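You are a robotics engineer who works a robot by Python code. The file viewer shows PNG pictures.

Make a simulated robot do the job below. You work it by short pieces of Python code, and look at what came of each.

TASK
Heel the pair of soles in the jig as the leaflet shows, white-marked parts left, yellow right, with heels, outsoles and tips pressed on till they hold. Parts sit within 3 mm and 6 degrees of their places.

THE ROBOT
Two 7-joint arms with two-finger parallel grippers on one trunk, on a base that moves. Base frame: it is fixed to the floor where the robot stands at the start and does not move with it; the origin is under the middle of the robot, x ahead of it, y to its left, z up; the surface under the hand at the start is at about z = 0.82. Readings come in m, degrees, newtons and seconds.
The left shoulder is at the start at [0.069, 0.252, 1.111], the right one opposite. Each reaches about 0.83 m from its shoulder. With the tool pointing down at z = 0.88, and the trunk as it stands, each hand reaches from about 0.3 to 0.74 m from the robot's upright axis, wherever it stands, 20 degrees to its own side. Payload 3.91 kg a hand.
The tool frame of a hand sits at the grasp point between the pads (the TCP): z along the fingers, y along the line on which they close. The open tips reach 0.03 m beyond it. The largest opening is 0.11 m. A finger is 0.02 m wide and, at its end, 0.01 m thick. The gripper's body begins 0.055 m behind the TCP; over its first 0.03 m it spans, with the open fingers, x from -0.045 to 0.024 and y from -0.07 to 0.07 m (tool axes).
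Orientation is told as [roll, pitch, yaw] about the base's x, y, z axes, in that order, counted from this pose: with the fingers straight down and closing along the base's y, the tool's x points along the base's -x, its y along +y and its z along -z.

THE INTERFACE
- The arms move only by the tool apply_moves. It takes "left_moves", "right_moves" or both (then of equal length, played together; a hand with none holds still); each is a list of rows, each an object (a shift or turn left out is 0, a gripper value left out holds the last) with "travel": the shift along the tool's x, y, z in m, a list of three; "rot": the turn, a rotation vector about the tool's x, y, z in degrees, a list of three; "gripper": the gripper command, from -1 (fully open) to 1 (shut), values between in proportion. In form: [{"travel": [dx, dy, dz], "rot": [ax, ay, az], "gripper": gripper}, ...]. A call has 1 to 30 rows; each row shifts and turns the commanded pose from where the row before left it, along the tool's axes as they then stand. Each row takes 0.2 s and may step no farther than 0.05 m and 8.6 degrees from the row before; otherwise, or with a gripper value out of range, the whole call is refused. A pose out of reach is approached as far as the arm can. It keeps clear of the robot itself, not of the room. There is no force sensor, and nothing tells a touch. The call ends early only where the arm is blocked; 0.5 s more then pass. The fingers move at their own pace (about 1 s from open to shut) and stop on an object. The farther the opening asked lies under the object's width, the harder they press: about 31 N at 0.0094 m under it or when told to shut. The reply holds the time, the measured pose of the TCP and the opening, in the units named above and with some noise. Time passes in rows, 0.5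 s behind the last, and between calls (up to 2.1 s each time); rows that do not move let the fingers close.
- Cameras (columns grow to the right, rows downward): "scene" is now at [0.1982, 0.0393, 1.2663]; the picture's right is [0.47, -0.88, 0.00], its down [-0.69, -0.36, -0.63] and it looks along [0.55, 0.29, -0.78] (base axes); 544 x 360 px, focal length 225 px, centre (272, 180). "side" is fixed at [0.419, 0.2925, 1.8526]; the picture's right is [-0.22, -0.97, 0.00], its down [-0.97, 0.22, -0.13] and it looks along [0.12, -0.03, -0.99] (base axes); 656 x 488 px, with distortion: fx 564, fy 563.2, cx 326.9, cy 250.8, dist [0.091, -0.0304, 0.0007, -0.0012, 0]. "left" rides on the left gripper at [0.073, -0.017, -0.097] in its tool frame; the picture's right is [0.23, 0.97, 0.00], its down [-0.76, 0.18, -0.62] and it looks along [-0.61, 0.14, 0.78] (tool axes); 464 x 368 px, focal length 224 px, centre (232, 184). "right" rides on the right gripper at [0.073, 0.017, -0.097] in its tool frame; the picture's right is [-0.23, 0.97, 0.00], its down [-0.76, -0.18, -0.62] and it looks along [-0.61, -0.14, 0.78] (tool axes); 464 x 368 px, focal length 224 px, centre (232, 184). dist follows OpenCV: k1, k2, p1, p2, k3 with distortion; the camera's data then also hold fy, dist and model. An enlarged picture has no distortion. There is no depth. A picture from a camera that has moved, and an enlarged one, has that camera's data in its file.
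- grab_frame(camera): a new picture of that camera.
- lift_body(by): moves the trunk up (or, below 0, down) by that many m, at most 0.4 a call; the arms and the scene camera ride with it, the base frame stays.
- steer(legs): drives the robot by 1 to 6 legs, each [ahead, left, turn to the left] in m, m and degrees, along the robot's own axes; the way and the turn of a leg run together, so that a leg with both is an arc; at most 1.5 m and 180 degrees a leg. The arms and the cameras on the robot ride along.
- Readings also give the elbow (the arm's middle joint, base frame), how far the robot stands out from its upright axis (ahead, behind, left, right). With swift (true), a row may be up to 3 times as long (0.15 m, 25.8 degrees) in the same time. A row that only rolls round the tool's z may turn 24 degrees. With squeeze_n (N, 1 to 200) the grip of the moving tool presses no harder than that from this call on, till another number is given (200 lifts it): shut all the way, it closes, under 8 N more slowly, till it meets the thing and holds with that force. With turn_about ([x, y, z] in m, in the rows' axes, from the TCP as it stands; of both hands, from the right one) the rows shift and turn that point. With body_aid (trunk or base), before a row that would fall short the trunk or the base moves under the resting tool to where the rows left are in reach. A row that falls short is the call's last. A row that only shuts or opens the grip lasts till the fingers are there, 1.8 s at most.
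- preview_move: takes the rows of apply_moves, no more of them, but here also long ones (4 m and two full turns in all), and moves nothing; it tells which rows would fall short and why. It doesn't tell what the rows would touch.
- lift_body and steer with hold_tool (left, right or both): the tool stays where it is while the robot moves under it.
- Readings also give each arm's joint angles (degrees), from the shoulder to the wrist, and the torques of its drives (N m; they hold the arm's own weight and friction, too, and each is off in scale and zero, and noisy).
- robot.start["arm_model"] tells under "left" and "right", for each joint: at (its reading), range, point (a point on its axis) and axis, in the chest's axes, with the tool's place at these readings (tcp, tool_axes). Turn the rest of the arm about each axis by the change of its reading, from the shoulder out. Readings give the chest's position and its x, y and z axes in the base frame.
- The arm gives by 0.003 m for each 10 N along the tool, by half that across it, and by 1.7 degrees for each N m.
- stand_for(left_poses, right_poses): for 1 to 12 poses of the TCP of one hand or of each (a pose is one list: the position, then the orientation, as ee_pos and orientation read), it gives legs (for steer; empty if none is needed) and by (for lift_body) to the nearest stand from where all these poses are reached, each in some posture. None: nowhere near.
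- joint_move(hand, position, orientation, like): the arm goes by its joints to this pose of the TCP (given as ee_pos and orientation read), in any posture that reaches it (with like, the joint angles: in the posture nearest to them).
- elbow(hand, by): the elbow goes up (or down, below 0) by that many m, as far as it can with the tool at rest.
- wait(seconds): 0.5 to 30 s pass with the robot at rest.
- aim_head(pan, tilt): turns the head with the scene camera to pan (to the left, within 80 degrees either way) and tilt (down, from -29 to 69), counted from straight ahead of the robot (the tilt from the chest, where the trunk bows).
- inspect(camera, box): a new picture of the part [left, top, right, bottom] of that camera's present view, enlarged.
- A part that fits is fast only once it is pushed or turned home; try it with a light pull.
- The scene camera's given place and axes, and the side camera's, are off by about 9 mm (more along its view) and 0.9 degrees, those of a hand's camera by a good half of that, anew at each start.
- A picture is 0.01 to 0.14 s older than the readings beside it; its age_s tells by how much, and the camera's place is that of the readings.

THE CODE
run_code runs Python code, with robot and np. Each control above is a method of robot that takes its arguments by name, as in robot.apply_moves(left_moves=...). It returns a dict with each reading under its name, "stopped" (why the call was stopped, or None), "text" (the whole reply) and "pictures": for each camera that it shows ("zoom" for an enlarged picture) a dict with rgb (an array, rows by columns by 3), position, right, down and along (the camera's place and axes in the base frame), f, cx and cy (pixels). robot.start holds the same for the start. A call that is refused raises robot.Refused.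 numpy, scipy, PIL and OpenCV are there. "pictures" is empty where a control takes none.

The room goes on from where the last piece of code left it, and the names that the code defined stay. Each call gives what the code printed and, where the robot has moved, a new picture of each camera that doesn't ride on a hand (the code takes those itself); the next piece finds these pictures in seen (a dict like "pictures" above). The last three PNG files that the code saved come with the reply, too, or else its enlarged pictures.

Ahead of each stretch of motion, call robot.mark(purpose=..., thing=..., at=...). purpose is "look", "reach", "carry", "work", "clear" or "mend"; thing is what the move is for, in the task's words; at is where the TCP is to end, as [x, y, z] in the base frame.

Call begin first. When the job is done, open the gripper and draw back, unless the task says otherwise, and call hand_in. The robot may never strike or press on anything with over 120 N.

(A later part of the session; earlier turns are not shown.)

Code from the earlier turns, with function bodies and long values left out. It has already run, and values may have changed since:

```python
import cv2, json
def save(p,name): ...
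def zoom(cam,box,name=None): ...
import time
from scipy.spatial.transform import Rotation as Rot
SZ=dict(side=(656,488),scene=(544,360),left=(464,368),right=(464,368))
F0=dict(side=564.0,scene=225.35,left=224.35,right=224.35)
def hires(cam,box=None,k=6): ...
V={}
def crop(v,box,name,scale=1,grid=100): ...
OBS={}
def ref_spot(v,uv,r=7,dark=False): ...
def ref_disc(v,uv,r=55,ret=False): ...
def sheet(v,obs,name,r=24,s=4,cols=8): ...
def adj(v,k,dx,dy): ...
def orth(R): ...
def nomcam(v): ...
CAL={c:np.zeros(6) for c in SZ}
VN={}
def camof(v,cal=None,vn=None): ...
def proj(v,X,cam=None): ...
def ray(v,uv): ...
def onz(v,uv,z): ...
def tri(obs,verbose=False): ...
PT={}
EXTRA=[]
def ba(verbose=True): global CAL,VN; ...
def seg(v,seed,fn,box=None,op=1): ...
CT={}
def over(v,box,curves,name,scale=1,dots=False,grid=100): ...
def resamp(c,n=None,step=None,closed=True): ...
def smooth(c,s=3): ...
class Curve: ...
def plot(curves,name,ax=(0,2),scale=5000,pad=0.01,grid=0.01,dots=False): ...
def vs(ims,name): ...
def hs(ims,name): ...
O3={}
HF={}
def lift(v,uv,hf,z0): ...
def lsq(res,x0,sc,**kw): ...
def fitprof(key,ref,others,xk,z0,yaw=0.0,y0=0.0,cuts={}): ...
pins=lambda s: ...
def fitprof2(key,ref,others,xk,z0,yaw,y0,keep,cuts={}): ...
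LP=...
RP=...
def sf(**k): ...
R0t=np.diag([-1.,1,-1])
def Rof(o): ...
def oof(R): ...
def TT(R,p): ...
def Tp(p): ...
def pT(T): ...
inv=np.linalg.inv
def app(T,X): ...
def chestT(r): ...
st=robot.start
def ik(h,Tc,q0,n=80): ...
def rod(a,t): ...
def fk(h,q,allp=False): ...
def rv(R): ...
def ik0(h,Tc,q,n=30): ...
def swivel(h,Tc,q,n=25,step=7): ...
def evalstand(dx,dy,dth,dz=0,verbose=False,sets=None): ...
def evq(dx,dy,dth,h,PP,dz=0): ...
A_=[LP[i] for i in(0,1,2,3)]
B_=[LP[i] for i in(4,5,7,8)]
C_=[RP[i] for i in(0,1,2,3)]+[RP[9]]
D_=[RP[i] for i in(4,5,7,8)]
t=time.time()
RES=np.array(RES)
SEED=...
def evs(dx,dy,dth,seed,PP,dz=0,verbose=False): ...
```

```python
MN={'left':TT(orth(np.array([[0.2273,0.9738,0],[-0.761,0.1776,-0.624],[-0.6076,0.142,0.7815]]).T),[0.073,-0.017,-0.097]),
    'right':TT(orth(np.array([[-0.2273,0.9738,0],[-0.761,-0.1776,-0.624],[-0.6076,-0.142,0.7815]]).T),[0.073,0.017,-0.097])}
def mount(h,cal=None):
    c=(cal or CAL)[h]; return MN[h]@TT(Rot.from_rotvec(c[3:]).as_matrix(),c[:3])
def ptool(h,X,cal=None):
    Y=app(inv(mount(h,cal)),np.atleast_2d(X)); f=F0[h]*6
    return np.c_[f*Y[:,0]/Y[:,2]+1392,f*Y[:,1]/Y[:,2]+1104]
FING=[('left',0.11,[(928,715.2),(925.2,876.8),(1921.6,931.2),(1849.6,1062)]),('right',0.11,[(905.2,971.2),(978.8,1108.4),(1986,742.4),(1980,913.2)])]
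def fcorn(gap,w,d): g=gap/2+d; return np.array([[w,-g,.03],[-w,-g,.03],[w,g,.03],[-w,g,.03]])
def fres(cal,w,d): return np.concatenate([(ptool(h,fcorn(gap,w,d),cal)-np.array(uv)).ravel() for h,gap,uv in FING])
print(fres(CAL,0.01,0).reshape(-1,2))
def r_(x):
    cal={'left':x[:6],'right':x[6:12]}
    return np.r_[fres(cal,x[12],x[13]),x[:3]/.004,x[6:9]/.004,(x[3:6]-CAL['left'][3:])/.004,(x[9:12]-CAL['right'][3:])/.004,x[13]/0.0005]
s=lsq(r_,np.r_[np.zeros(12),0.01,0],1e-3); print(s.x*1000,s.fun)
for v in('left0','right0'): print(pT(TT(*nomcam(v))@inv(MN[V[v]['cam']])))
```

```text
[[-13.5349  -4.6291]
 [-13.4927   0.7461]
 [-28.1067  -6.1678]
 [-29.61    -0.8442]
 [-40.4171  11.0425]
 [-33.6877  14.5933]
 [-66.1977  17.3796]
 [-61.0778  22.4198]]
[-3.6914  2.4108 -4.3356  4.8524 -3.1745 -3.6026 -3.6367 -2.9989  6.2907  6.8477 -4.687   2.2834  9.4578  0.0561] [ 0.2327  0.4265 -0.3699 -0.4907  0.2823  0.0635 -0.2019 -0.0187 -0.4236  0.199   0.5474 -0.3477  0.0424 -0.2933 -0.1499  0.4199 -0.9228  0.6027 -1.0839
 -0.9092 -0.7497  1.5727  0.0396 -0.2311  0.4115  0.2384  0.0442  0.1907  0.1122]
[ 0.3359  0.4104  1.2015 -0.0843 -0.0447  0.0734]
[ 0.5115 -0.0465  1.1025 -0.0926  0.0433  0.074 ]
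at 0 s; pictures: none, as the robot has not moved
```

```python
FW=[0.00946,0.0]
EXTRA[:]=[lambda P,cal,vn:fres(cal,*FW)/0.7]
for v in('left0','right0','scene0'): V[v]['nsig']=np.array([.0008]*3+[np.radians(.1)]*3)
old={k:PT[k].copy() for k in PT}
s=ba()
def rigid(A,B,scale=False):
    a,b=A.mean(0),B.mean(0); u,sv,vt=np.linalg.svd((B-b).T@(A-a)); D=np.diag([1,1,np.linalg.det(u@vt)]); R=u@D@vt
    k=(sv*np.diag(D)).sum()/((A-a)**2).sum() if scale else 1
    return TT(k*R,b-k*R@a)
ks=list(PT); M=rigid(np.array([old[k] for k in ks]),np.array([PT[k] for k in ks]),True); print(M)
for k in('sFL','sFR','sNL','sNR','insL','pegL','tipL','tipR','Lh0','Lt0'): print(k,PT[k],PT[k]-old[k])
for k in O3: O3[k]=app(M,O3[k])
print(np.linalg.norm(PT['sFL']-PT['sFR']),np.linalg.norm(PT['sFL']-PT['sNL']),np.linalg.norm(PT['tipL']-PT['tipR']),np.linalg.norm(PT['Lh0']-PT['Rh0']))
def rows(T0,Ts,grips=None):
    out=[];T=T0
    for i,T1 in enumerate(Ts):
        D=inv(T)@T1; r=dict(travel=[float(x) for x in D[:3,3]],rot=[float(x) for x in np.degrees(Rot.from_matrix(D[:3,:3]).as_rotvec())])
        if grips is not None and grips[i] is not None: r['gripper']=float(grips[i])
        out.append(r);T=T1
    return out
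CMD={h:Tp(np.r_[st[h+'_ee_pos'],0,0,0]) for h in('left','right')}
Ts=[Tp([0.472,0.432,0.93,0,0,-2.6]),Tp([0.472,0.432,0.853,0,0,-2.6]),Tp([0.472,0.42,0.96,0,-5,-2.6]),Tp([0.487,0.292,0.97,0,-12,-2.6]),Tp([0.487,0.292,0.89,0,-12,-2.6]),Tp([0.487,0.292,0.97,0,-12,-2.6]),Tp([0.47,0.536,0.93,0,0,4]),Tp([0.47,0.536,0.853,0,0,4]),Tp([0.47,0.5,0.97,0,0,4]),Tp([0.489,0.183,0.97,0,-12,4]),Tp([0.489,0.183,0.89,0,-12,4])]
r=robot.preview_move(left_moves=rows(CMD['left'],Ts));print(r['text'])
```

```text
cost 18.19498064580119
side [ 3.5 -3.3 -9.4] [0.35 0.13 0.17]
scene [ 4.9  2.9 12. ] [-0.16 -0.17 -0.28]
left [-3.4  2.4 -4.2] [ 0.27 -0.26 -0.22]
right [-3.3 -3.2  6.4] [ 0.34 -0.37  0.13]
side0 rms 0.22 []  
scene0 rms 0.24 [] [ 0.06 -0.1  -0.13] [-0.    0.    0.01]
left0 rms 0.26 [] [-0.08 -0.2   0.65] [-0.04  0.    0.02]
right0 rms 0.11 [] [-0.03  0.41 -0.61] [-0.    0.03 -0.04]
[[ 1.0054  0.0022 -0.0001 -0.0007]
 [-0.0022  1.0054  0.0008 -0.0047]
 [ 0.0001 -0.0008  1.0054 -0.0086]
 [ 0.      0.      0.      1.    ]]
sFL [0.6452 0.3411 0.832 ] [ 0.0035 -0.0037 -0.0042]
sFR [0.648  0.1308 0.8321] [ 0.0031 -0.0048 -0.0042]
sNL [0.3868 0.3378 0.832 ] [ 0.0021 -0.0031 -0.0042]
sNR [0.3897 0.1273 0.832 ] [ 0.0017 -0.0042 -0.0042]
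insL [0.5678 0.4309 0.8359] [ 0.0033 -0.003  -0.0044]
pegL [0.4081 0.429  0.8324] [ 0.0025 -0.0027 -0.0044]
tipL [ 0.7076 -0.0439  0.8526] [ 0.003  -0.0059 -0.0039]
tipR [0.7067 0.0162 0.8526] [ 0.0031 -0.0055 -0.0039]
Lh0 [0.4031 0.2879 0.8523] [ 0.0021 -0.0034 -0.0041]
Lt0 [0.6389 0.2929 0.9061] [ 0.0034 -0.0038 -0.0038]
0.210297342947513 0.2583323387391037 0.060101871354862814 0.11025045472890707
every row is in reach
at 0 s; pictures: scene, side
```

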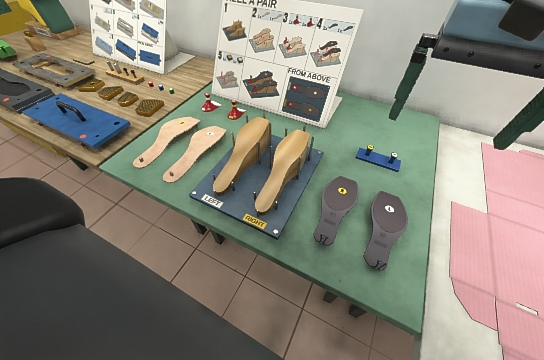

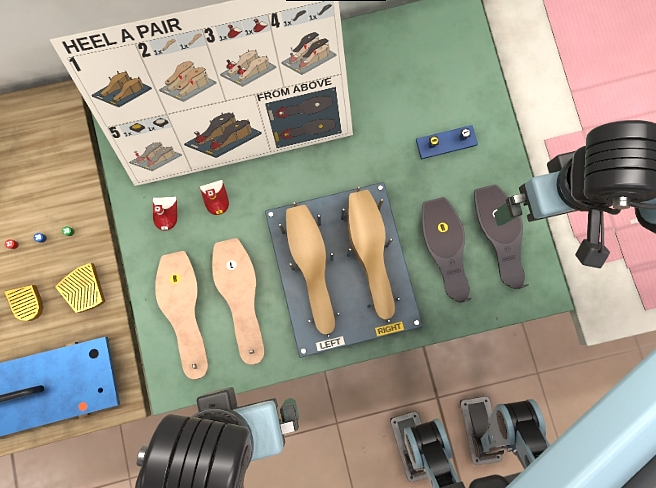

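```python
EXTRA.append(lambda P,cal,vn:np.array([np.linalg.norm(P['sFL']-P['sFR'])-0.210,np.linalg.norm(P['sNL']-P['sNR'])-0.210,np.linalg.norm(P['Lh0']-P['Rh0'])-0.110])/0.0004)
s=ba(False)
def Rz(d): return Rot.from_euler('z',d,degrees=True).as_matrix()
def Ry(d): return Rot.from_euler('y',d,degrees=True).as_matrix()
def Rx(d): return Rot.from_euler('x',d,degrees=True).as_matrix()
def Tr(x=0,y=0,z=0): return TT(np.eye(3),[x,y,z])
def jigframes():
    a=(PT['sFL']+PT['sFR']-PT['sNL']-PT['sNR']); b=PT['sFL']+PT['sNL']-PT['sFR']-PT['sNR']
    c=sum(PT['L'+k+'_l']+PT['L'+k+'_r']-PT['R'+k+'_l']-PT['R'+k+'_r'] for k in 'hbt')
    yaw=np.mean([np.arctan2(a[1],a[0]),np.arctan2(-b[0],b[1]),np.arctan2(-c[0],c[1])]); R=Rz(np.degrees(yaw)); z=np.mean([PT[k][2] for k in('sFL','sFR','sNL','sNR')]); J={}
    for s_ in 'LR':
        m=(PT[s_+'h_l']+PT[s_+'h_r'])/2; o=m+R[:,0]*((PT[s_+'h0']-m)@R[:,0]); o[2]=z; J[s_]=TT(R,o)
    return J
J=jigframes(); print(pT(J['L']@TT(R0t,[0,0,0])),pT(J['R']@TT(R0t,[0,0,0])))
print(app(inv(J['L']),pins('L'))*1000); print(app(inv(J['R']),pins('R'))*1000)
O3['insL'],HF['insL']=fitprof('insL','side0',['scene0','left0'],np.linspace(0.385,0.617,24),0.828,yaw=0.012,y0=0.43)
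xk=np.linspace(0.405,0.636,24); zi=np.interp(xk,[0.4,0.47,0.55,0.6,0.635],[0.842,0.854,0.891,0.896,0.893])
O3['lastL'],HF['lastL']=fitprof('lastL','side0',['scene0','left0'],xk,zi,yaw=0.013,y0=0.289,cuts={'left0':lambda q:~((q[:,0]<945)&(q[:,1]>700)&(q[:,1]<1010))})
LAST=app(inv(J['L']),O3['lastL'])
i=np.argsort(LAST[:,0]); from scipy.interpolate import UnivariateSpline,LSQUnivariateSpline
hl=LSQUnivariateSpline(LAST[i,0],LAST[i,2],np.linspace(0.02,0.22,15))
def r_(x):
    T=TT(Rz(x[3])@Ry(x[4])@Rx(x[5]),x[:3]); Y=app(T,O3['insL']-PT['pegL']); hs_=Y[(Y[:,0]>0.03)&(Y[:,0]<0.06)]
    tz=Y[:,2]-hl(Y[:,0])-0.004
    return np.r_[tz/0.0003,(Y[:,0].min()+Y[:,0].max()-LAST[:,0].min()-LAST[:,0].max())/0.0001,hs_[:,1][hs_[:,1]>0].mean()+hs_[:,1][hs_[:,1]<0].mean()/1,]*np.r_[np.ones(len(tz)+1),1e4]
def sides(Y,xs):
    i0,i1=np.argmin(Y[:,0]),np.argmax(Y[:,0]); Z=np.roll(Y,-i0,0); k=(i1-i0)%len(Y); A,B=Z[:k+1],Z[k:][::-1]
    A=A[np.argsort(A[:,0])];B=B[np.argsort(B[:,0])]
    a,b=np.interp(xs,A[:,0],A[:,1]),np.interp(xs,B[:,0],B[:,1]); return np.maximum(a,b),np.minimum(a,b)
xs=np.linspace(0.03,0.22,40); ll,lr=sides(LAST,xs)
def r_(x):
    T=TT(Rz(x[3])@Ry(x[4])@Rx(x[5]),x[:3]); Y=app(T,O3['insL']-PT['pegL']); a,b=sides(Y,xs)
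    return np.r_[(Y[:,2]-hl(Y[:,0])-0.004)/0.0003,(Y[:,0].min()+Y[:,0].max()-LAST[:,0].min()-LAST[:,0].max())/0.00005,(a+b-ll-lr)/0.0004]
s=lsq(r_,[0.024,0,0.03,-0.7,-12,0],[1e-3]*3+[.3]*3); print(s.x,np.sqrt((s.fun**2).mean()))
Tm=TT(Rz(s.x[3])@Ry(s.x[4])@Rx(s.x[5]),s.x[:3])@Tr(*-PT['pegL'])
INS=app(Tm,O3['insL']); PEG=app(Tm,PT['pegL']); MRK=app(Tm,PT['insL']); print('peg',PEG,'mark',MRK,INS.min(0),INS.max(0),LAST.min(0),LAST.max(0))
PO={'insL':inv(Tm)}
MY=np.array([1,-1,1.])
vs([plot([INS,LAST,app(inv(J['L']),pins('L')),PEG],None),plot([INS,LAST,app(inv(J['L']),pins('L')),PEG],None,ax=(0,1))],'a.png')
xs2=np.arange(0.07,0.125,0.002);a,b=sides(INS,xs2);print(np.round(np.c_[xs2,a,b,a-b]*1000,2))
```

```text
[0.403  0.2877 0.8328 0.     0.     0.7584] [0.4045 0.1777 0.8328 0.     0.     0.7584]
[[ -0.       0.048   20.2333]
 [ 33.4234  26.3197  25.7172]
 [ 33.384  -26.3197  26.0036]
 [133.3542  33.6043  72.5227]
 [133.7863 -39.1463  72.4479]
 [203.5726  35.2274  77.0031]
 [203.0532 -33.1335  76.8668]
 [235.4357   1.9685  73.9384]]
[[ -0.       0.0146  20.18  ]
 [ 33.3507  26.3258  26.1468]
 [ 33.3932 -26.3258  25.8568]
 [133.7676  39.1268  72.4004]
 [133.3263 -33.6408  72.4432]
 [202.9095  33.1707  77.0762]
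 [203.6447 -35.1828  76.8791]
 [235.4813  -2.0378  73.939 ]]
insL med 0.12174491253885789 rms 0.19265623331546064 yaw 0.7547862186050973 [ 0.0002  0.0765 -0.0345]
lastL med 0.14114390833492185 rms 0.3415888543460051 yaw 0.5988123101891643 [0.0002 0.0704 0.1747]
[  0.0246   0.0003   0.0311  -0.7494 -12.1215   0.1173] 0.6102461053218483
peg [0.0246 0.0003 0.0311] mark [0.1798 0.0001 0.068 ] [ 0.0041 -0.0379  0.0161] [0.2314 0.0366 0.0678] [ 0.004  -0.0303  0.0122] [0.2315 0.0291 0.0637]
[[ 70.    21.86 -21.61  43.46]
 [ 72.    21.62 -21.48  43.1 ]
 [ 74.    21.38 -21.35  42.73]
 [ 76.    21.19 -21.18  42.37]
 [ 78.    20.93 -21.01  41.94]
 [ 80.    20.66 -20.88  41.54]
 [ 82.    20.44 -20.79  41.24]
 [ 84.    20.25 -20.76  41.01]
 [ 86.    20.08 -20.71  40.79]
 [ 88.    19.94 -20.81  40.75]
 [ 90.    19.79 -20.92  40.71]
 [ 92.    19.63 -21.07  40.7 ]
 [ 94.    19.46 -21.29  40.75]
 [ 96.    19.36 -21.55  40.91]
 [ 98.    19.34 -21.87  41.21]
 [100.    19.32 -22.34  41.65]
 [102.    19.43 -22.65  42.08]
 [104.    19.56 -23.23  42.79]
 [106.    19.76 -23.83  43.59]
 [108.    20.02 -24.65  44.67]
 [110.    20.41 -25.36  45.77]
 [112.    20.75 -26.19  46.94]
 [114.    21.26 -27.17  48.43]
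 [116.    21.81 -28.04  49.86]
 [118.    22.44 -28.92  51.36]
 [120.    23.12 -29.66  52.78]
 [122.    23.81 -30.53  54.34]
 [124.    24.72 -31.28  56.  ]]
at 0 s; pictures: a.png
```

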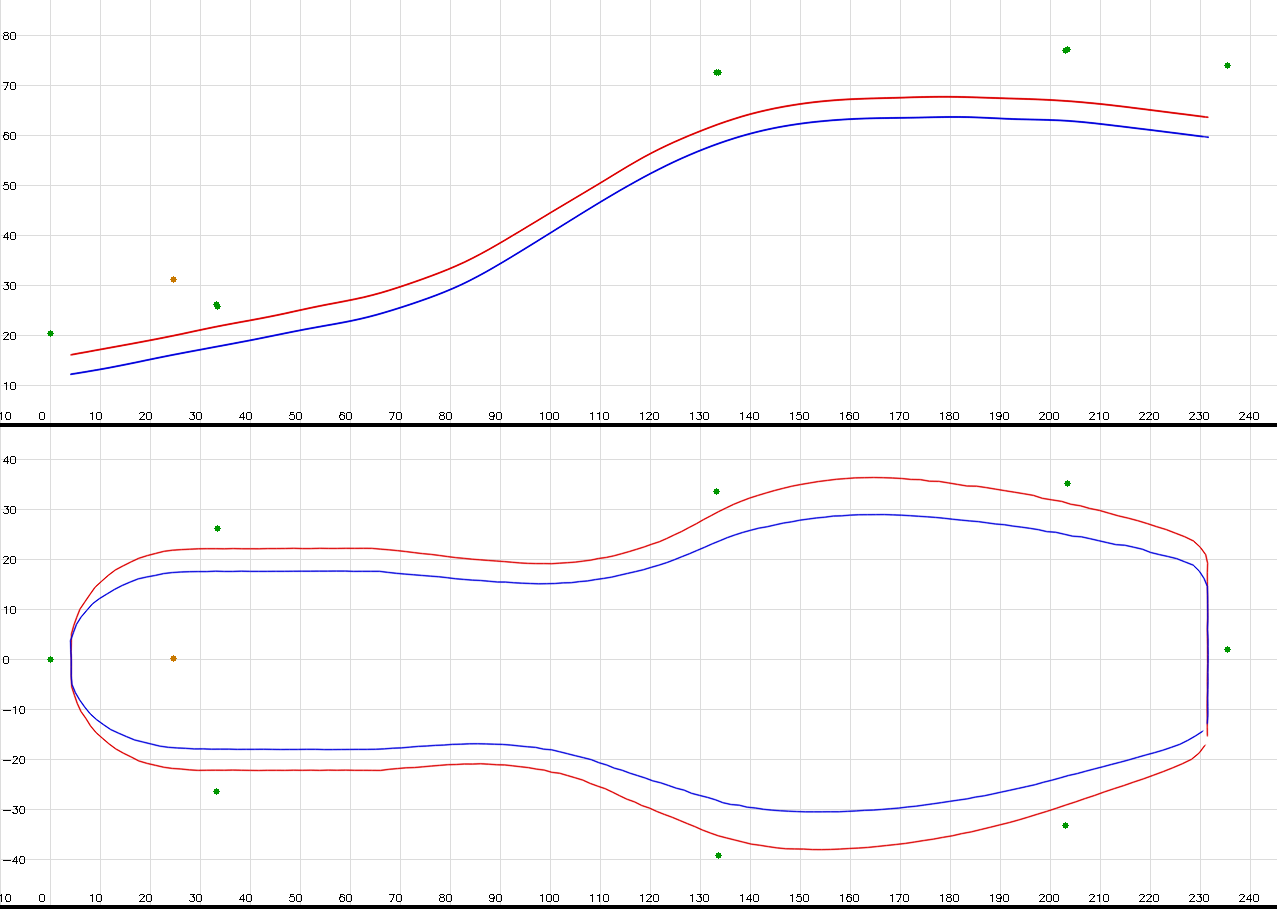

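```python
tz=[tri({'side0':(2978.5,1866.5),'scene0':(2039,1686)},True),tri({'side0':(892,1752),'left0':(1722,990)},True),tri({'side0':(881,1146),'left0':(1524,1278)},True)]
print(O3['insL'][:,2].min())
def gcmd(gap): return float(np.clip(1-2*gap/0.11,-1,1))
def path(keys,vmax=0.04,wmax=6.5,rad=0.05,acc=0.014,nmin=1,v1=None):
    """smooth poses through key poses (corners rounded); eased in and out"""
    Rr=keys[0][:3,:3]; kk=vmax/wmax
    Q=np.array([np.r_[T[:3,3],kk*np.degrees(Rot.from_matrix(T[:3,:3]@Rr.T).as_rotvec())] for T in keys])
    pts=[Q[0]]
    rads=np.ones(len(Q))*rad if np.isscalar(rad) else np.r_[0,rad,0]
    for i in range(1,len(Q)-1):
        a,b=Q[i-1]-Q[i],Q[i+1]-Q[i]; la,lb=np.linalg.norm(a),np.linalg.norm(b)
        ra=min(rads[i],la*(0.5 if i>1 else 0.9)); rb=min(rads[i],lb*(0.5 if i<len(Q)-2 else 0.9))
        A,B=Q[i]+a/la*ra,Q[i]+b/lb*rb
        for t in np.linspace(0,1,20): pts.append((1-t)**2*A+2*t*(1-t)*Q[i]+t*t*B)
    pts.append(Q[-1]); pts=np.array(pts); D=np.diff(pts,axis=0)
    d=np.r_[0,np.cumsum(np.maximum(np.linalg.norm(D[:,:3],axis=1),np.linalg.norm(D[:,3:],axis=1))+1e-9)]; Lg=d[-1]
    for n in range(nmin,200):
        i=np.arange(n); v=np.minimum(np.minimum(acc*(i+0.7),(v1 or acc)*(n-i-0.3)),vmax)
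        if v.sum()>=Lg: break
    ss=np.cumsum(v)*Lg/v.sum()
    out=[]
    for s_ in ss:
        q=np.array([np.interp(s_,d,pts[:,j]) for j in range(6)]); out.append(TT(Rot.from_rotvec(np.radians(q[3:]/kk)).as_matrix()@Rr,q[:3]))
    return out
LOG=[]
def show(r,h):
    m=np.r_[r[h+'_ee_pos'],r[h+'_orientation']]; c=pT(CMD[h])
    print('t',r['time_s'],'stopped',r['stopped'],'| cmd',np.round(c,4),'| meas-cmd mm',np.round((m-c)[:3]*1000,1),np.round((m-c)[3:],2),'gap',r[h+'_finger_gap'])
    print('  q',r[h+'_joint angles'],'tq',r[h+'_joint torques'],'chest',r['chest position'])
def run(h,Ts,grips=None,**kw):
    global RD
    rw=rows(CMD[h],Ts,grips)
    for i in range(0,len(rw),30):
        r=robot.apply_moves(**{h+'_moves':rw[i:i+30]},**kw); RD=r
        CMD[h]=Ts[min(i+30,len(Ts))-1]; LOG.append((h,CMD[h].copy(),{k:v for k,v in r.items() if k!='pictures'}))
        show(r,h)
        if r['stopped']: print(r['text']); break
    return r
def mark(purpose,thing,T): robot.mark(purpose=purpose,thing=thing,at=[round(float(x),4) for x in T[:3,3]])
ZT=0.8183
def insgrasp(P,side,zt=ZT,cl=0.0015):
    sg=1 if side=='L' else -1
    c=app(P,[0.090,-0.00075*sg,0.0365]); yaw=np.degrees(np.arctan2(P[1,0],P[0,0]))-3.6*sg
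    return Tp([c[0],c[1],zt+cl+0.03,0,0,yaw])
G=insgrasp(PO['insL'],'L'); print(pT(G))
for h in('left','right'): CMD[h]=Tp(np.r_[(chestT(st)@fk(h,np.array(st[h+'_joint angles'])))[:3,3],0,0,0])
PRE=Tr(0,0,0.04)@G
Ts=path([CMD['left'],Tr(0,0,0.06)@PRE,PRE]); print(len(Ts))
mark('reach','white-marked insole',G)
r=run('left',Ts,[gcmd(0.062)]+[None]*(len(Ts)-1)); print(r['text']); print(r['pictures'].keys())
```

```text
[ 0.3644 -0.0184  0.8179] {'side0': [-0.1, 0.0], 'scene0': [0.1, -0.0]}
[0.544  0.5975 0.8174] {'side0': [-0.1, 0.0], 'left0': [-0.1, -0.0]}
[0.7315 0.5649 0.8192] {'side0': [-0.0, 0.0], 'left0': [-0.0, -0.0]}
0.821523004547895
[ 0.4731  0.4284  0.8498  0.      0.     -2.8587]
12
t 2.9 stopped None | cmd [ 0.4731  0.4284  0.8898  0.      0.     -2.8587] | meas-cmd mm [-0.4  2.8  0.8] [-0.2  -0.3  -0.04] gap 0.062
  q [-12.4, 125.9, 15.8, 104.0, 112.4, -55.5, 22.2] tq [13.49, 12.04, 4.54, -3.29, -0.01, 0.05, 0.09] chest [0.0501, 0.0004, 1.1207]
time_s: 2.9
left_ee_pos: [0.4727, 0.4312, 0.8906]
left_orientation: [-0.2, -0.3, -2.9]
left_finger_gap: 0.062
left_joint angles: [-12.4, 125.9, 15.8, 104.0, 112.4, -55.5, 22.2]
left_joint torques: [13.49, 12.04, 4.54, -3.29, -0.01, 0.05, 0.09]
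left_elbow: [0.2215, 0.5138, 1.2433]
right_ee_pos: [0.5101, -0.045, 1.1007]
right_orientation: [-0.1, 0.0, 0.0]
right_finger_gap: 0.11
right_joint angles: [129.5, 14.4, -73.1, 82.8, -81.7, 110.4, -108.6]
right_joint torques: [18.94, 0.01, 7.1, -1.47, 0.09, 0.3, -0.2]
right_elbow: [0.3916, -0.3088, 1.1803]
left joints allow a turn about the tool's z of: [200.0, -170.0]
trunk travel left (down, up): [-0.375, 0.139]
robot x, y, heading: [0.0064, 0.0019, -0.1]
stands out: [0.557, 0.299, 0.595, 0.379]
chest position: [0.0501, 0.0004, 1.1207]
chest axes: [[0.8753, 0.0, -0.4836], [0.0, 1.0, 0.0], [0.4836, 0.0, 0.8753]]
head pan, tilt: [27.9, 51.1]
dict_keys([])
at 3 s; pictures: scene, side
```

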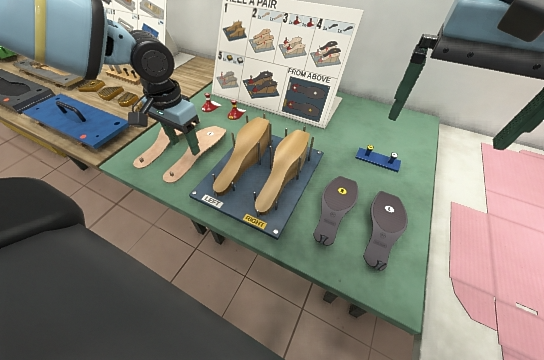

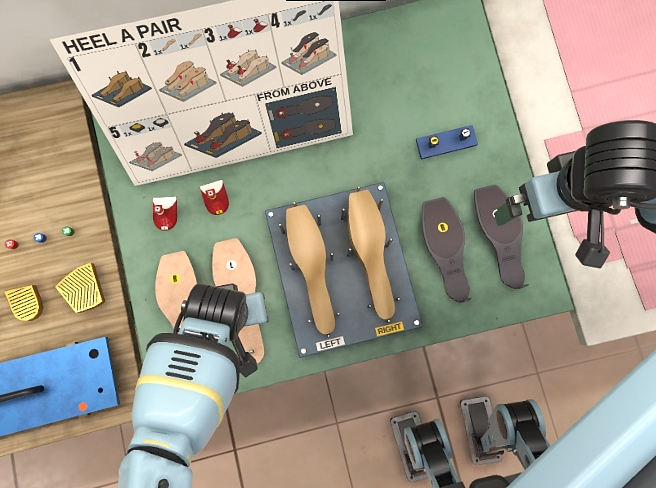

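```python
def snap(name,cam,box=None):
    V[name]=hires(cam,box); V[name]['rd']={k:v for k,v in RD.items() if k!='pictures'}
    if cam in MN:
        V[name]['cmd']=CMD[cam].copy(); print(name,'tcp by camera pose',pT(TT(*nomcam(name))@inv(MN[cam])))
    else: print(name,V[name]['position'],V[name]['along'])
    V[name]['nsig']=np.array([.0008]*3+[np.radians(.1)]*3)
snap('l1','left',[0,0,464,250]); snap('s1','scene',[120,80,340,250])
r=robot.grab_frame(camera='right');p=r['pictures']['right'];print(pT(TT(orth(np.c_[p['right'],p['down'],p['along']]),p['position'])@inv(MN['right'])))
over('l1',[0,0,2784,1500],[app(PO['insL'],INS),pins('L'),np.array([PT[k] for k in('pegL','pegR','insL','insR','holeL','holeR','sFL','sNL')]),ptool('left',fcorn(0.062,*FW))],'a.png',0.65,dots=True,grid=200)
crop('s1',[850,500,1450,1120],'b.png',2)
```

```text
l1 tcp by camera pose [ 0.4727  0.4297  0.891  -0.2574 -0.213  -2.8768]
s1 [0.198  0.0393 1.267 ] [ 0.5546  0.2934 -0.7787]
[ 0.5117 -0.0465  1.1025 -0.098   0.0378  0.08  ]
at 3 s; pictures: a.png, b.png
```

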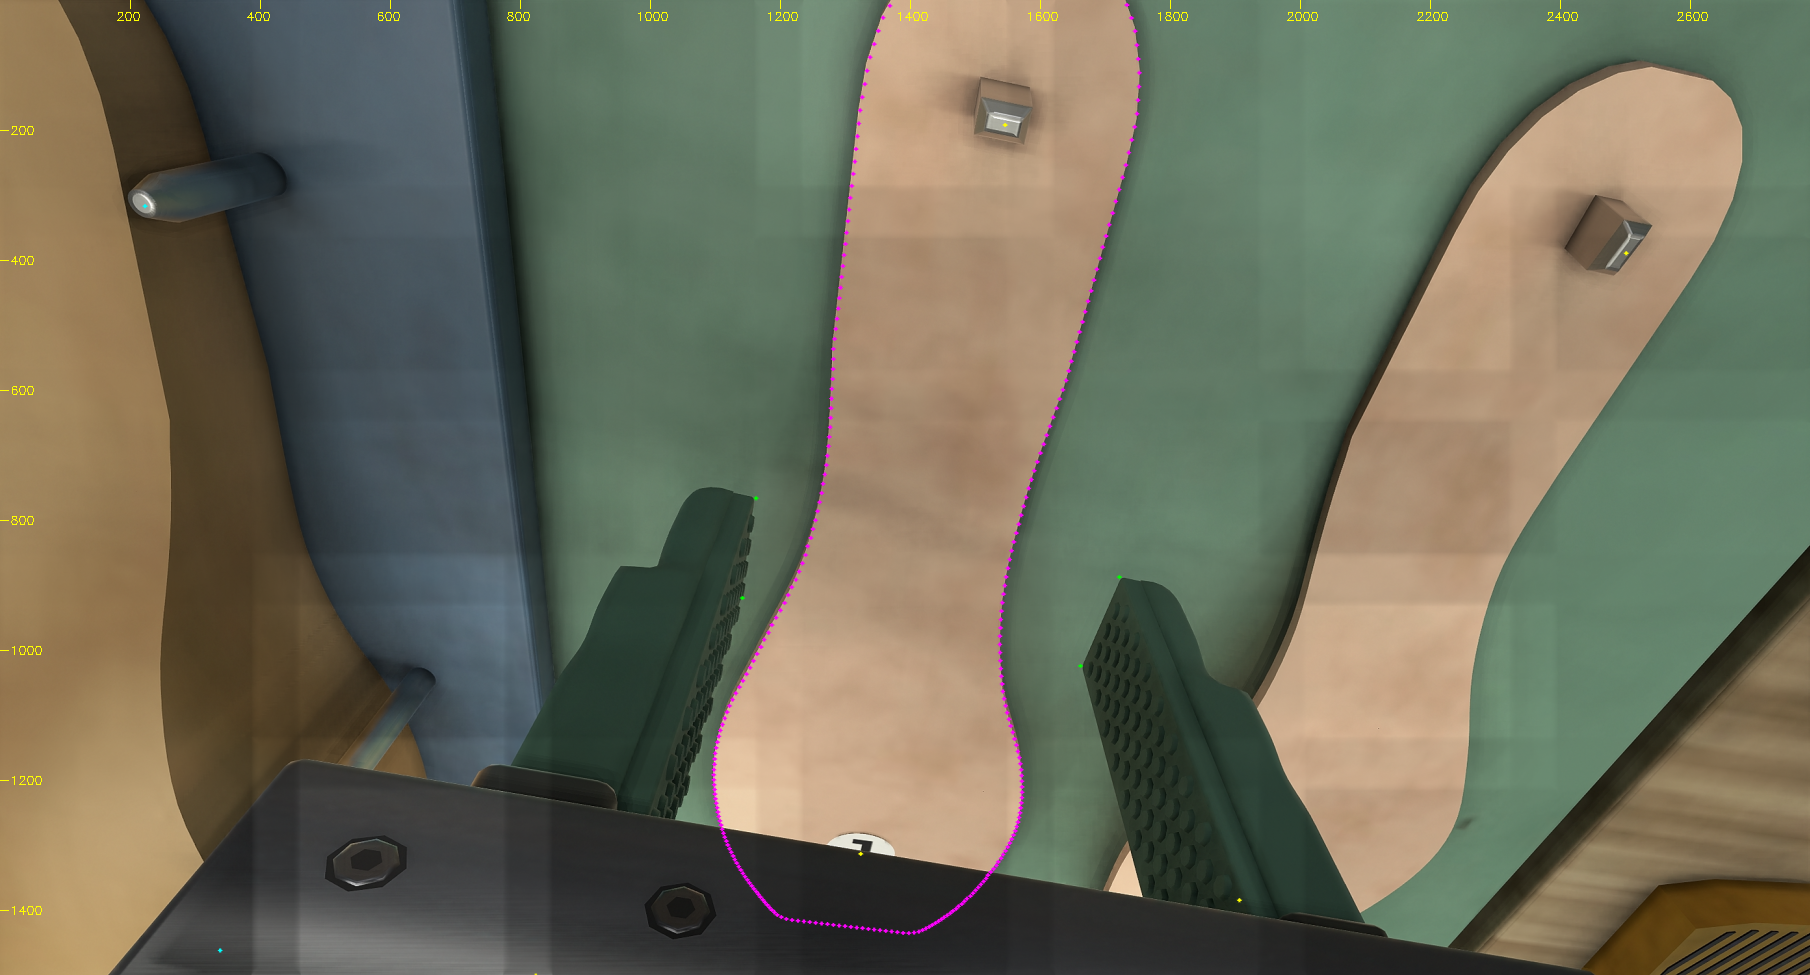

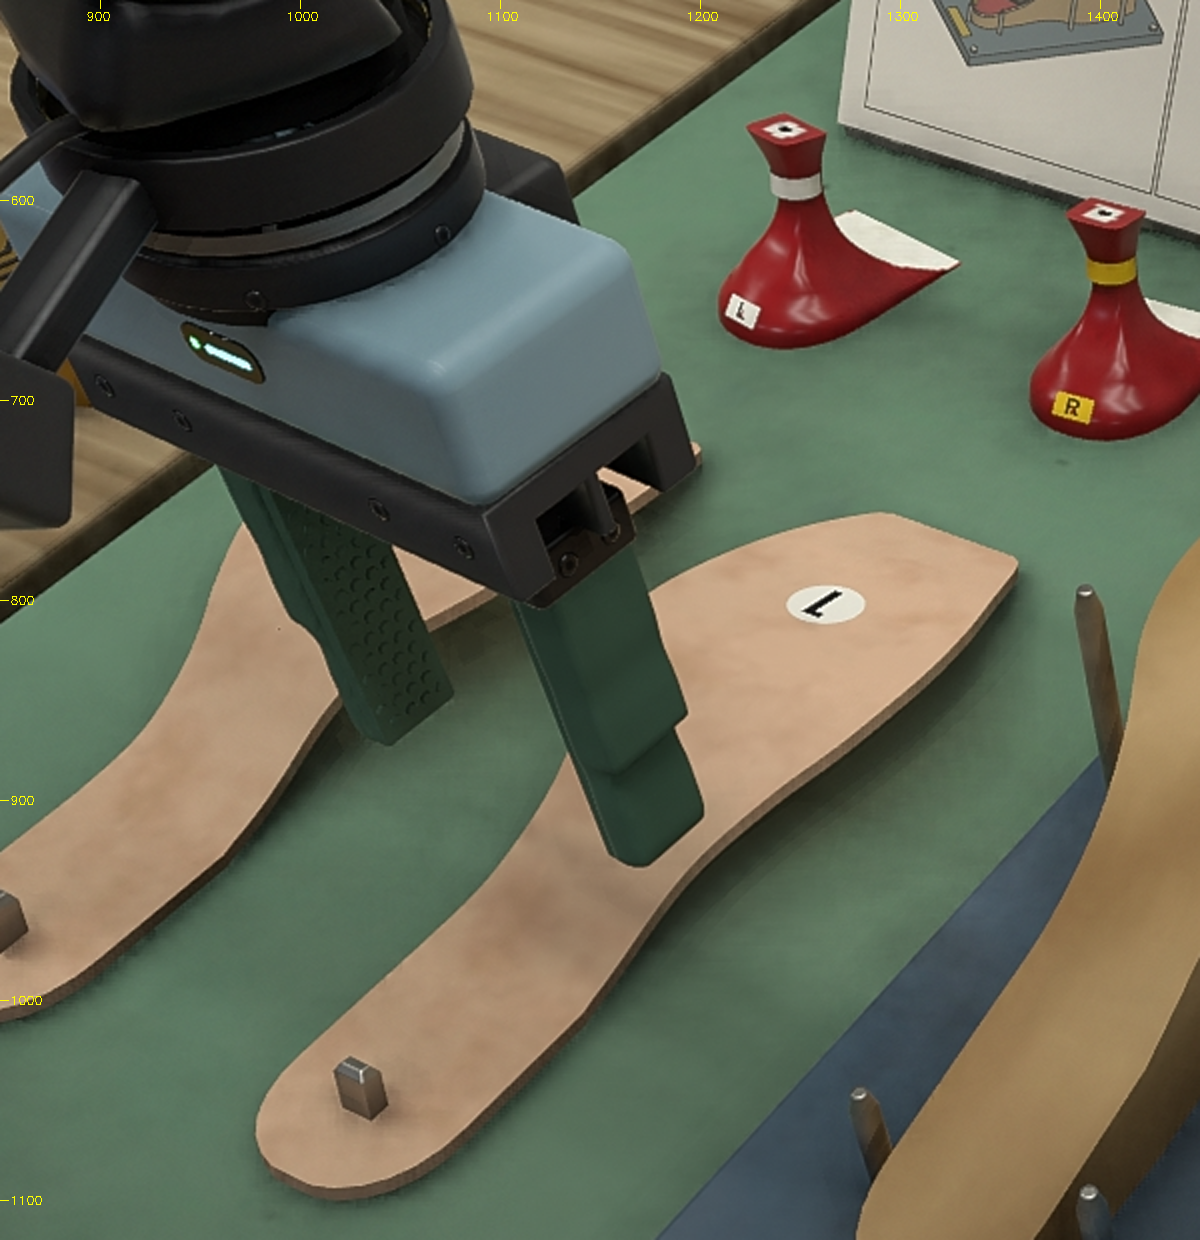

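```python
OBS['l1']=dict(pegL=(1544.5,189.5),pegR=(2497.5,385),Lh_l=(219,311.5))
im=sheet('l1',OBS['l1'],None,r=50,s=4,cols=3)
fc=ptool('left',fcorn(0.062,*FW))
im2=sheet('l1',{str(i):fc[i] for i in range(4)},None,r=37,s=4,cols=4)
vs([im,im2],'a.png')
def tcp_of(v): return TT(*camof(v))@inv(mount(V[v]['cam']))
OBS['s1']={}
for k in 'Lt0 Lt_l Lt_r Lb_l Lb_r Lh_l Lh_r Lh0 Rt0 Rt_l Rt_r Rb_l Rb_r Rh_l Rh_r Rh0 sNL sNR insL pegL holeL holeR sFR'.split():
    OBS['s1'][k]=None
def track(v0,v1,keys,r=12,sr=14,guess=None):
    out={}
    g0=cv2.cvtColor(V[v0]['rgb'],cv2.COLOR_RGB2GRAY);g1=cv2.cvtColor(V[v1]['rgb'],cv2.COLOR_RGB2GRAY)
    for k in keys:
        if k not in OBS[v0]: continue
        u0=OBS[v0][k]; u1=proj(v1,PT[k]) if guess is None else guess[k]
        if not(r+sr<u1[0]<g1.shape[1]-r-sr and r+sr<u1[1]<g1.shape[0]-r-sr): continue
        t_=cv2.getRectSubPix(g0,(2*r+1,2*r+1),(u0[0]-0.5,u0[1]-0.5),patchType=cv2.CV_32F)
        s_=cv2.getRectSubPix(g1,(2*(r+sr)+1,2*(r+sr)+1),(u1[0]-0.5,u1[1]-0.5),patchType=cv2.CV_32F)
        c=cv2.matchTemplate(s_,t_,cv2.TM_CCOEFF_NORMED); y,x=np.unravel_index(c.argmax(),c.shape)
        if c.max()<0.85 or x in(0,2*sr) or y in(0,2*sr): continue
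        dx=(c[y,x-1]-c[y,x+1])/(2*(c[y,x-1]-2*c[y,x]+c[y,x+1])); dy=(c[y-1,x]-c[y+1,x])/(2*(c[y-1,x]-2*c[y,x]+c[y+1,x]))
        out[k]=(u1[0]+x-sr+dx,u1[1]+y-sr+dy)
    return out
OBS['s1']=track('scene0','s1',list(OBS['s1'])); print(len(OBS['s1']))
s=ba()
T=tcp_of('l1'); print(pT(T),pT(CMD['left']))
over('s1',[1000,780,1250,960],[app(T,fcorn(0.062,*FW))],'b.png',5,dots=True)
```

```text
23
cost 20.761372245313915
side [ 3.9 -3.2 -8.4] [0.34 0.12 0.17]
scene [ 4.9  2.8 12.3] [-0.17 -0.18 -0.29]
left [-3.6  2.4 -4.2] [ 0.3  -0.21 -0.21]
right [-3.3 -3.2  6.4] [ 0.34 -0.37  0.12]
side0 rms 0.23 []  
scene0 rms 0.22 [] [ 0.03 -0.08  0.01] [-0.01  0.01  0.01]
left0 rms 0.31 [] [-0.05 -0.55  0.55] [-0.07 -0.01  0.01]
right0 rms 0.12 [] [-0.19  0.62 -0.68] [ 0.    0.04 -0.03]
l1 rms 0.15 [] [0.13 0.14 0.15] [0.03 0.01 0.  ]
s1 rms 0.18 [] [ 0.03 -0.02 -0.14] [ 0. -0.  0.]
[ 0.4728  0.4299  0.8911 -0.2248 -0.2029 -2.8731] [ 0.4731  0.4284  0.8898  0.      0.     -2.8587]
at 3 s; pictures: a.png, b.png
```

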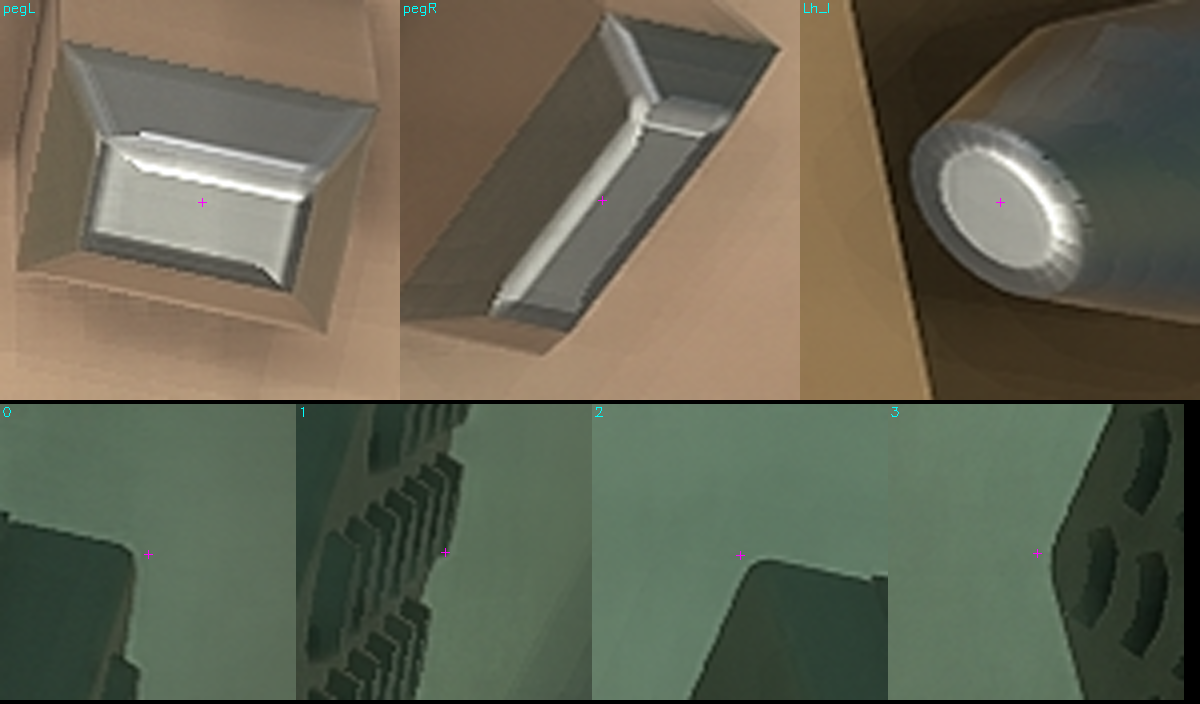

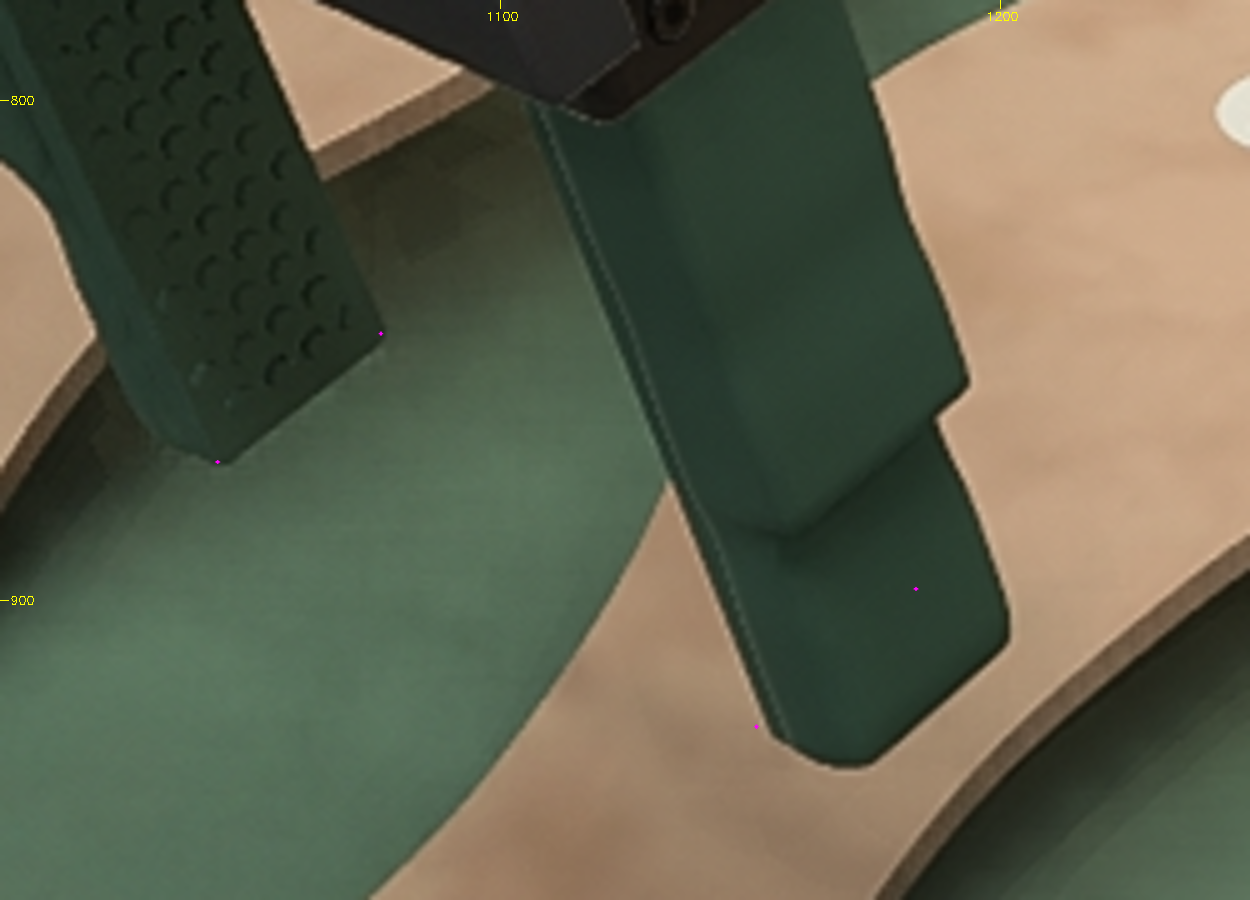

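```python
XP=['fw']; PT['fw']=np.array([0.00946,0.0005,0.03])
def fcorn(gap,w,d,z=0.03): g=gap/2+d; return np.array([[w,-g,z],[-w,-g,z],[w,g,z],[-w,g,z]])
FING.append(('left',0.062,[tuple(fc[0]+[-3.2,-1.3]),(np.nan,np.nan),tuple(fc[2]+[3.2,0.6]),tuple(fc[3]+[2.8,0.3])]))
def fres(cal,*fw): return np.nan_to_num(np.concatenate([(ptool(h,fcorn(gap,*fw),cal)-np.array(uv)).ravel() for h,gap,uv in FING]))
FOBS=[('l1','s1',0.062,{2:(1144.6,873.7),3:(1177.5,847.5),0:(1154.5,927.5)})]
def fobs(P,cal,vn):
    r=[]
    for vh,vo,gap,o in FOBS:
        T=TT(*camof(vh,cal,vn))@inv(mount(V[vh]['cam'],cal)); X=app(T,fcorn(gap,*P['fw']))
        for i,uv in o.items(): r.append((proj(vo,X[i],camof(vo,cal,vn))-uv)/0.8)
    return np.concatenate(r)
EXTRA[0]=lambda P,cal,vn:np.r_[fres(cal,*P['fw'])/0.7,(P['fw'][2]-0.03)/0.001,fobs(P,cal,vn)]
import inspect as _i
def ba(verbose=True):
    global CAL,VN
    names=sorted({k for v in OBS for k in OBS[v]}); names=[k for k in names if sum(k in OBS[v] for v in OBS)>=2]
    for k in names:
        if k not in PT: PT[k]=tri({v:OBS[v][k] for v in OBS if k in OBS[v]})
    names=names+XP
    cams=list(SZ); views=[v for v in OBS if V[v]['cam']!='side']
    x0=np.concatenate([CAL[c] for c in cams]+[VN.get(v,np.zeros(6)) for v in views]+[PT[k] for k in names])
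    def un(x):
        cal={c:x[6*i:6*i+6] for i,c in enumerate(cams)}; o=24
        vn={v:x[o+6*i:o+6*i+6] for i,v in enumerate(views)}; o+=6*len(views)
        P={k:x[o+3*i:o+3*i+3] for i,k in enumerate(names)}
        return cal,vn,P
    KS={v:[k for k in OBS[v] if k in names] for v in OBS}; UV={v:np.array([OBS[v][k] for k in KS[v]]) for v in OBS}
    def res(x):
        cal,vn,P=un(x); r=[]
        for v in OBS:
            if KS[v]: r.append(((proj(v,np.array([P[k] for k in KS[v]]),camof(v,cal,vn))-UV[v])/V[v].get('sig',0.6)).ravel())
        for c in cams:
            s=np.array([.005,.005,.008]+[np.radians(.55)]*3)*(0.7 if c in('left','right') else 1); r.append(cal[c]/s)
        for v in views: r.append(vn[v]/V[v].get('nsig',np.array([.0005]*3+[np.radians(.08)]*3)))
        r.append(np.array([P['sFL'][2]-P['sNL'][2],P['sFR'][2]-P['sNR'][2],P['sFL'][2]-P['sFR'][2],P['sNL'][2]-P['sNR'][2]]+[P['L'+k][2]-P['R'+k][2] for k in('t0','h0')]+[P['tipL'][2]-P['tipR'][2],P['holeL'][2]-P['holeR'][2]])/0.0002)
        for f in EXTRA: r.append(f(P,cal,vn))
        return np.concatenate(r)
    s=lsq(res,x0,1e-3,loss='soft_l1',f_scale=2.5,max_nfev=25)
    cal,vn,P=un(s.x); CAL={c:cal[c].copy() for c in cal}; VN.update({v:vn[v].copy() for v in vn}); PT.update({k:P[k].copy() for k in P})
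    if verbose:
        print('cost',s.cost,'fw',PT['fw']*1000)
        for c in cams: print(c,np.round(CAL[c][:3]*1000,1),np.round(np.degrees(CAL[c][3:]),2))
        for v in OBS:
            if not KS[v]: continue
            e=proj(v,np.array([PT[k] for k in KS[v]]))-UV[v]; n=np.linalg.norm(e,axis=1)
            print(v,'rms %.2f'%np.sqrt((n**2).mean()),[(KS[v][i],np.round(e[i],1).tolist()) for i in np.where(n>1.5*V[v].get('sig',0.6)/0.6)[0]], np.round(VN[v][:3]*1000,2) if v in VN else '',np.round(np.degrees(VN[v][3:]),2) if v in VN else '')
    return s
OBS['l1']=dict(pegL=(1542.5,192.5),pegR=(2499.5,389),Lh_l=(218,313)); V['l1']['sig']=1.5
OBS['side0'].update(d1=(2978.5,1866.5),d2=(892,1752));OBS['scene0'].update(d1=(2039,1686));OBS['left0'].update(d2=(1722,990))
J0=J
s=ba(); print(np.round(fres(CAL,*PT['fw']),1),fobs(PT,CAL,VN))
J=jigframes(); print(J['L'][:3,3]-J0['L'][:3,3],PT['d1'],PT['d2'],PT['sNL'],PT['pegL'])
T=tcp_of('l1'); print(pT(T),pT(CMD['left']))
```

```text
cost 630.214608315526 fw [ 9.594   0.8176 30.0269]
side [  4.5  -2.5 -10. ] [0.33 0.11 0.14]
scene [ 4.8  2.3 10.2] [-0.17 -0.22 -0.3 ]
left [-3.7  2.9 -6.4] [ 0.35 -0.18 -0.21]
right [-3.4 -2.9  4.4] [ 0.36 -0.35  0.12]
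side0 rms 0.22 []  
scene0 rms 0.21 [] [ 0.    0.01 -0.08] [-0.  0. -0.]
left0 rms 0.32 [] [ 0.01 -0.54  0.56] [-0.06 -0.04  0.01]
right0 rms 0.11 [] [-0.15  0.5  -0.6 ] [ 0.    0.03 -0.02]
l1 rms 1.45 [] [0.05 0.24 0.05] [ 0.    0.05 -0.01]
s1 rms 0.27 [] [ 0.06 -0.1  -0.02] [0.   0.   0.01]
[ 0.4  0.2 -0.3 -0.5  0.  -0.  -0.4  0.  -0.5  0.3  0.6 -0.3 -0.  -0.4 -0.1  0.5  0.   0.5  0.   0.  -0.2  0.1 -0.   0.3] [-123.6363    0.6771 -123.5548    1.0227    1.6113    1.1667]
[-0.0013 -0.0002  0.0019] [ 0.3632 -0.0185  0.8199] [0.5424 0.5972 0.8195] [0.3854 0.3373 0.8347] [0.4067 0.4284 0.8352]
[ 0.4727  0.4299  0.891  -0.2586 -0.1638 -2.8877] [ 0.4731  0.4284  0.8898  0.      0.     -2.8587]
at 3 s; pictures: none, as the robot has not moved
```

```python
FOBS[0]=('l1','s1',0.062,{2:(1044.6,873.7),3:(1077.5,847.5),0:(1154.5,927.5)})
s=ba(); print(np.round(fres(CAL,*PT['fw']),1),fobs(PT,CAL,VN))
J=jigframes(); print(J['L'][:3,3]-J0['L'][:3,3],PT['d1'],PT['d2'],PT['sNL'],PT['pegL'])
def fitpose(model,T0,cts,extra=None,verbose=True):
    cs={v:Curve(c) for v,c in cts.items()}
    def mk(x): 
        c=model.mean(0); return T0@Tr(*(c+x[:3]))@TT(Rot.from_rotvec(x[3:6]).as_matrix(),[0,0,0])@Tr(*-c)
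    def res(x):
        X=app(mk(x),model); r=[cs[v].d(proj(v,X)) for v in cs]
        if extra: r.append(extra(mk(x)))
        return np.concatenate(r)
    s=lsq(res,np.zeros(6),[1e-3]*3+[.01]*3,loss='soft_l1'); s=lsq(res,s.x,[1e-3]*3+[.01]*3,loss='cauchy',f_scale=0.6)
    if verbose: print('fit med',np.median(np.abs(s.fun)),'rms',np.sqrt((s.fun**2).mean()))
    return mk(s.x)
def eul(T): return np.r_[T[:3,3],Rot.from_matrix(T[:3,:3]).as_euler('xyz',degrees=True)]
MODEL={'insL':INS,'insR':INS*MY}
PO['insR']=Tr(-0.0013,0.1038,0)@PO['insL']
for k in('insL','insR'):
    PO[k]=fitpose(MODEL[k],PO[k],{v:CT[k,v] for v in('side0','scene0','left0')}); print(k,eul(PO[k]),app(PO[k],MODEL[k])[:,2].min(),app(PO[k],PEG*(1 if k=='insL' else MY))-PT['peg'+k[-1]])
T=tcp_of('l1'); print(pT(T),pT(CMD['left']))
over('l1',[1000,0,2784,1400],[app(PO['insL'],INS),app(PO['insR'],INS*MY),app(PO['insR'],INS*MY-[0,0,0.004])],'a.png',0.9,dots=True,grid=200)
```

```text
cost 19.947974400863473 fw [ 9.5862  0.7815 30.0169]
side [  4.5  -2.8 -10.2] [0.32 0.11 0.18]
scene [ 4.6  2.4 10.3] [-0.17 -0.18 -0.27]
left [-3.6  2.8 -6.3] [ 0.3  -0.24 -0.22]
right [-3.4 -2.8  4.5] [ 0.37 -0.38  0.12]
side0 rms 0.21 []  
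scene0 rms 0.21 [] [ 0.06 -0.11  0.02] [0.   0.01 0.01]
left0 rms 0.31 [] [ 0.07 -0.48  0.52] [-0.04 -0.   -0.  ]
right0 rms 0.11 [] [-0.16  0.34 -0.56] [ 0.    0.03 -0.04]
l1 rms 0.81 [] [-0.01  0.35  0.04] [-0.01 -0.    0.03]
s1 rms 0.19 [] [ 0.    0.02 -0.12] [-0.01 -0.01  0.  ]
[ 0.2  0.2 -0.3 -0.7  0.4 -0.  -0.1 -0.  -0.5  0.3  0.6 -0.3 -0.  -0.4 -0.   0.5  0.   0.5  0.   0.  -0.2  0.   0.   0.2] [-0.2792  0.3429 -0.2552  0.6363  0.0875  0.61  ]
[-0.0011 -0.0003  0.0017] [ 0.3632 -0.0186  0.8196] [0.5429 0.5972 0.8191] [0.3856 0.3373 0.8344] [0.407  0.4284 0.8349]
fit med 0.07144329483939539 rms 0.1598259539695469
insL [ 0.3763  0.4277  0.8096  0.0113 12.1539  0.7287] 0.8231263875546443 [-0. -0. -0.]
fit med 0.1441130337686093 rms 0.24037587154324888
insR [ 0.375   0.5317  0.8098  0.0518 12.185   0.709 ] 0.8231143826442744 [-0.     -0.0003  0.0002]
[ 0.4727  0.43    0.891  -0.2665 -0.2173 -2.8488] [ 0.4731  0.4284  0.8898  0.      0.     -2.8587]
at 3 s; pictures: a.png
```

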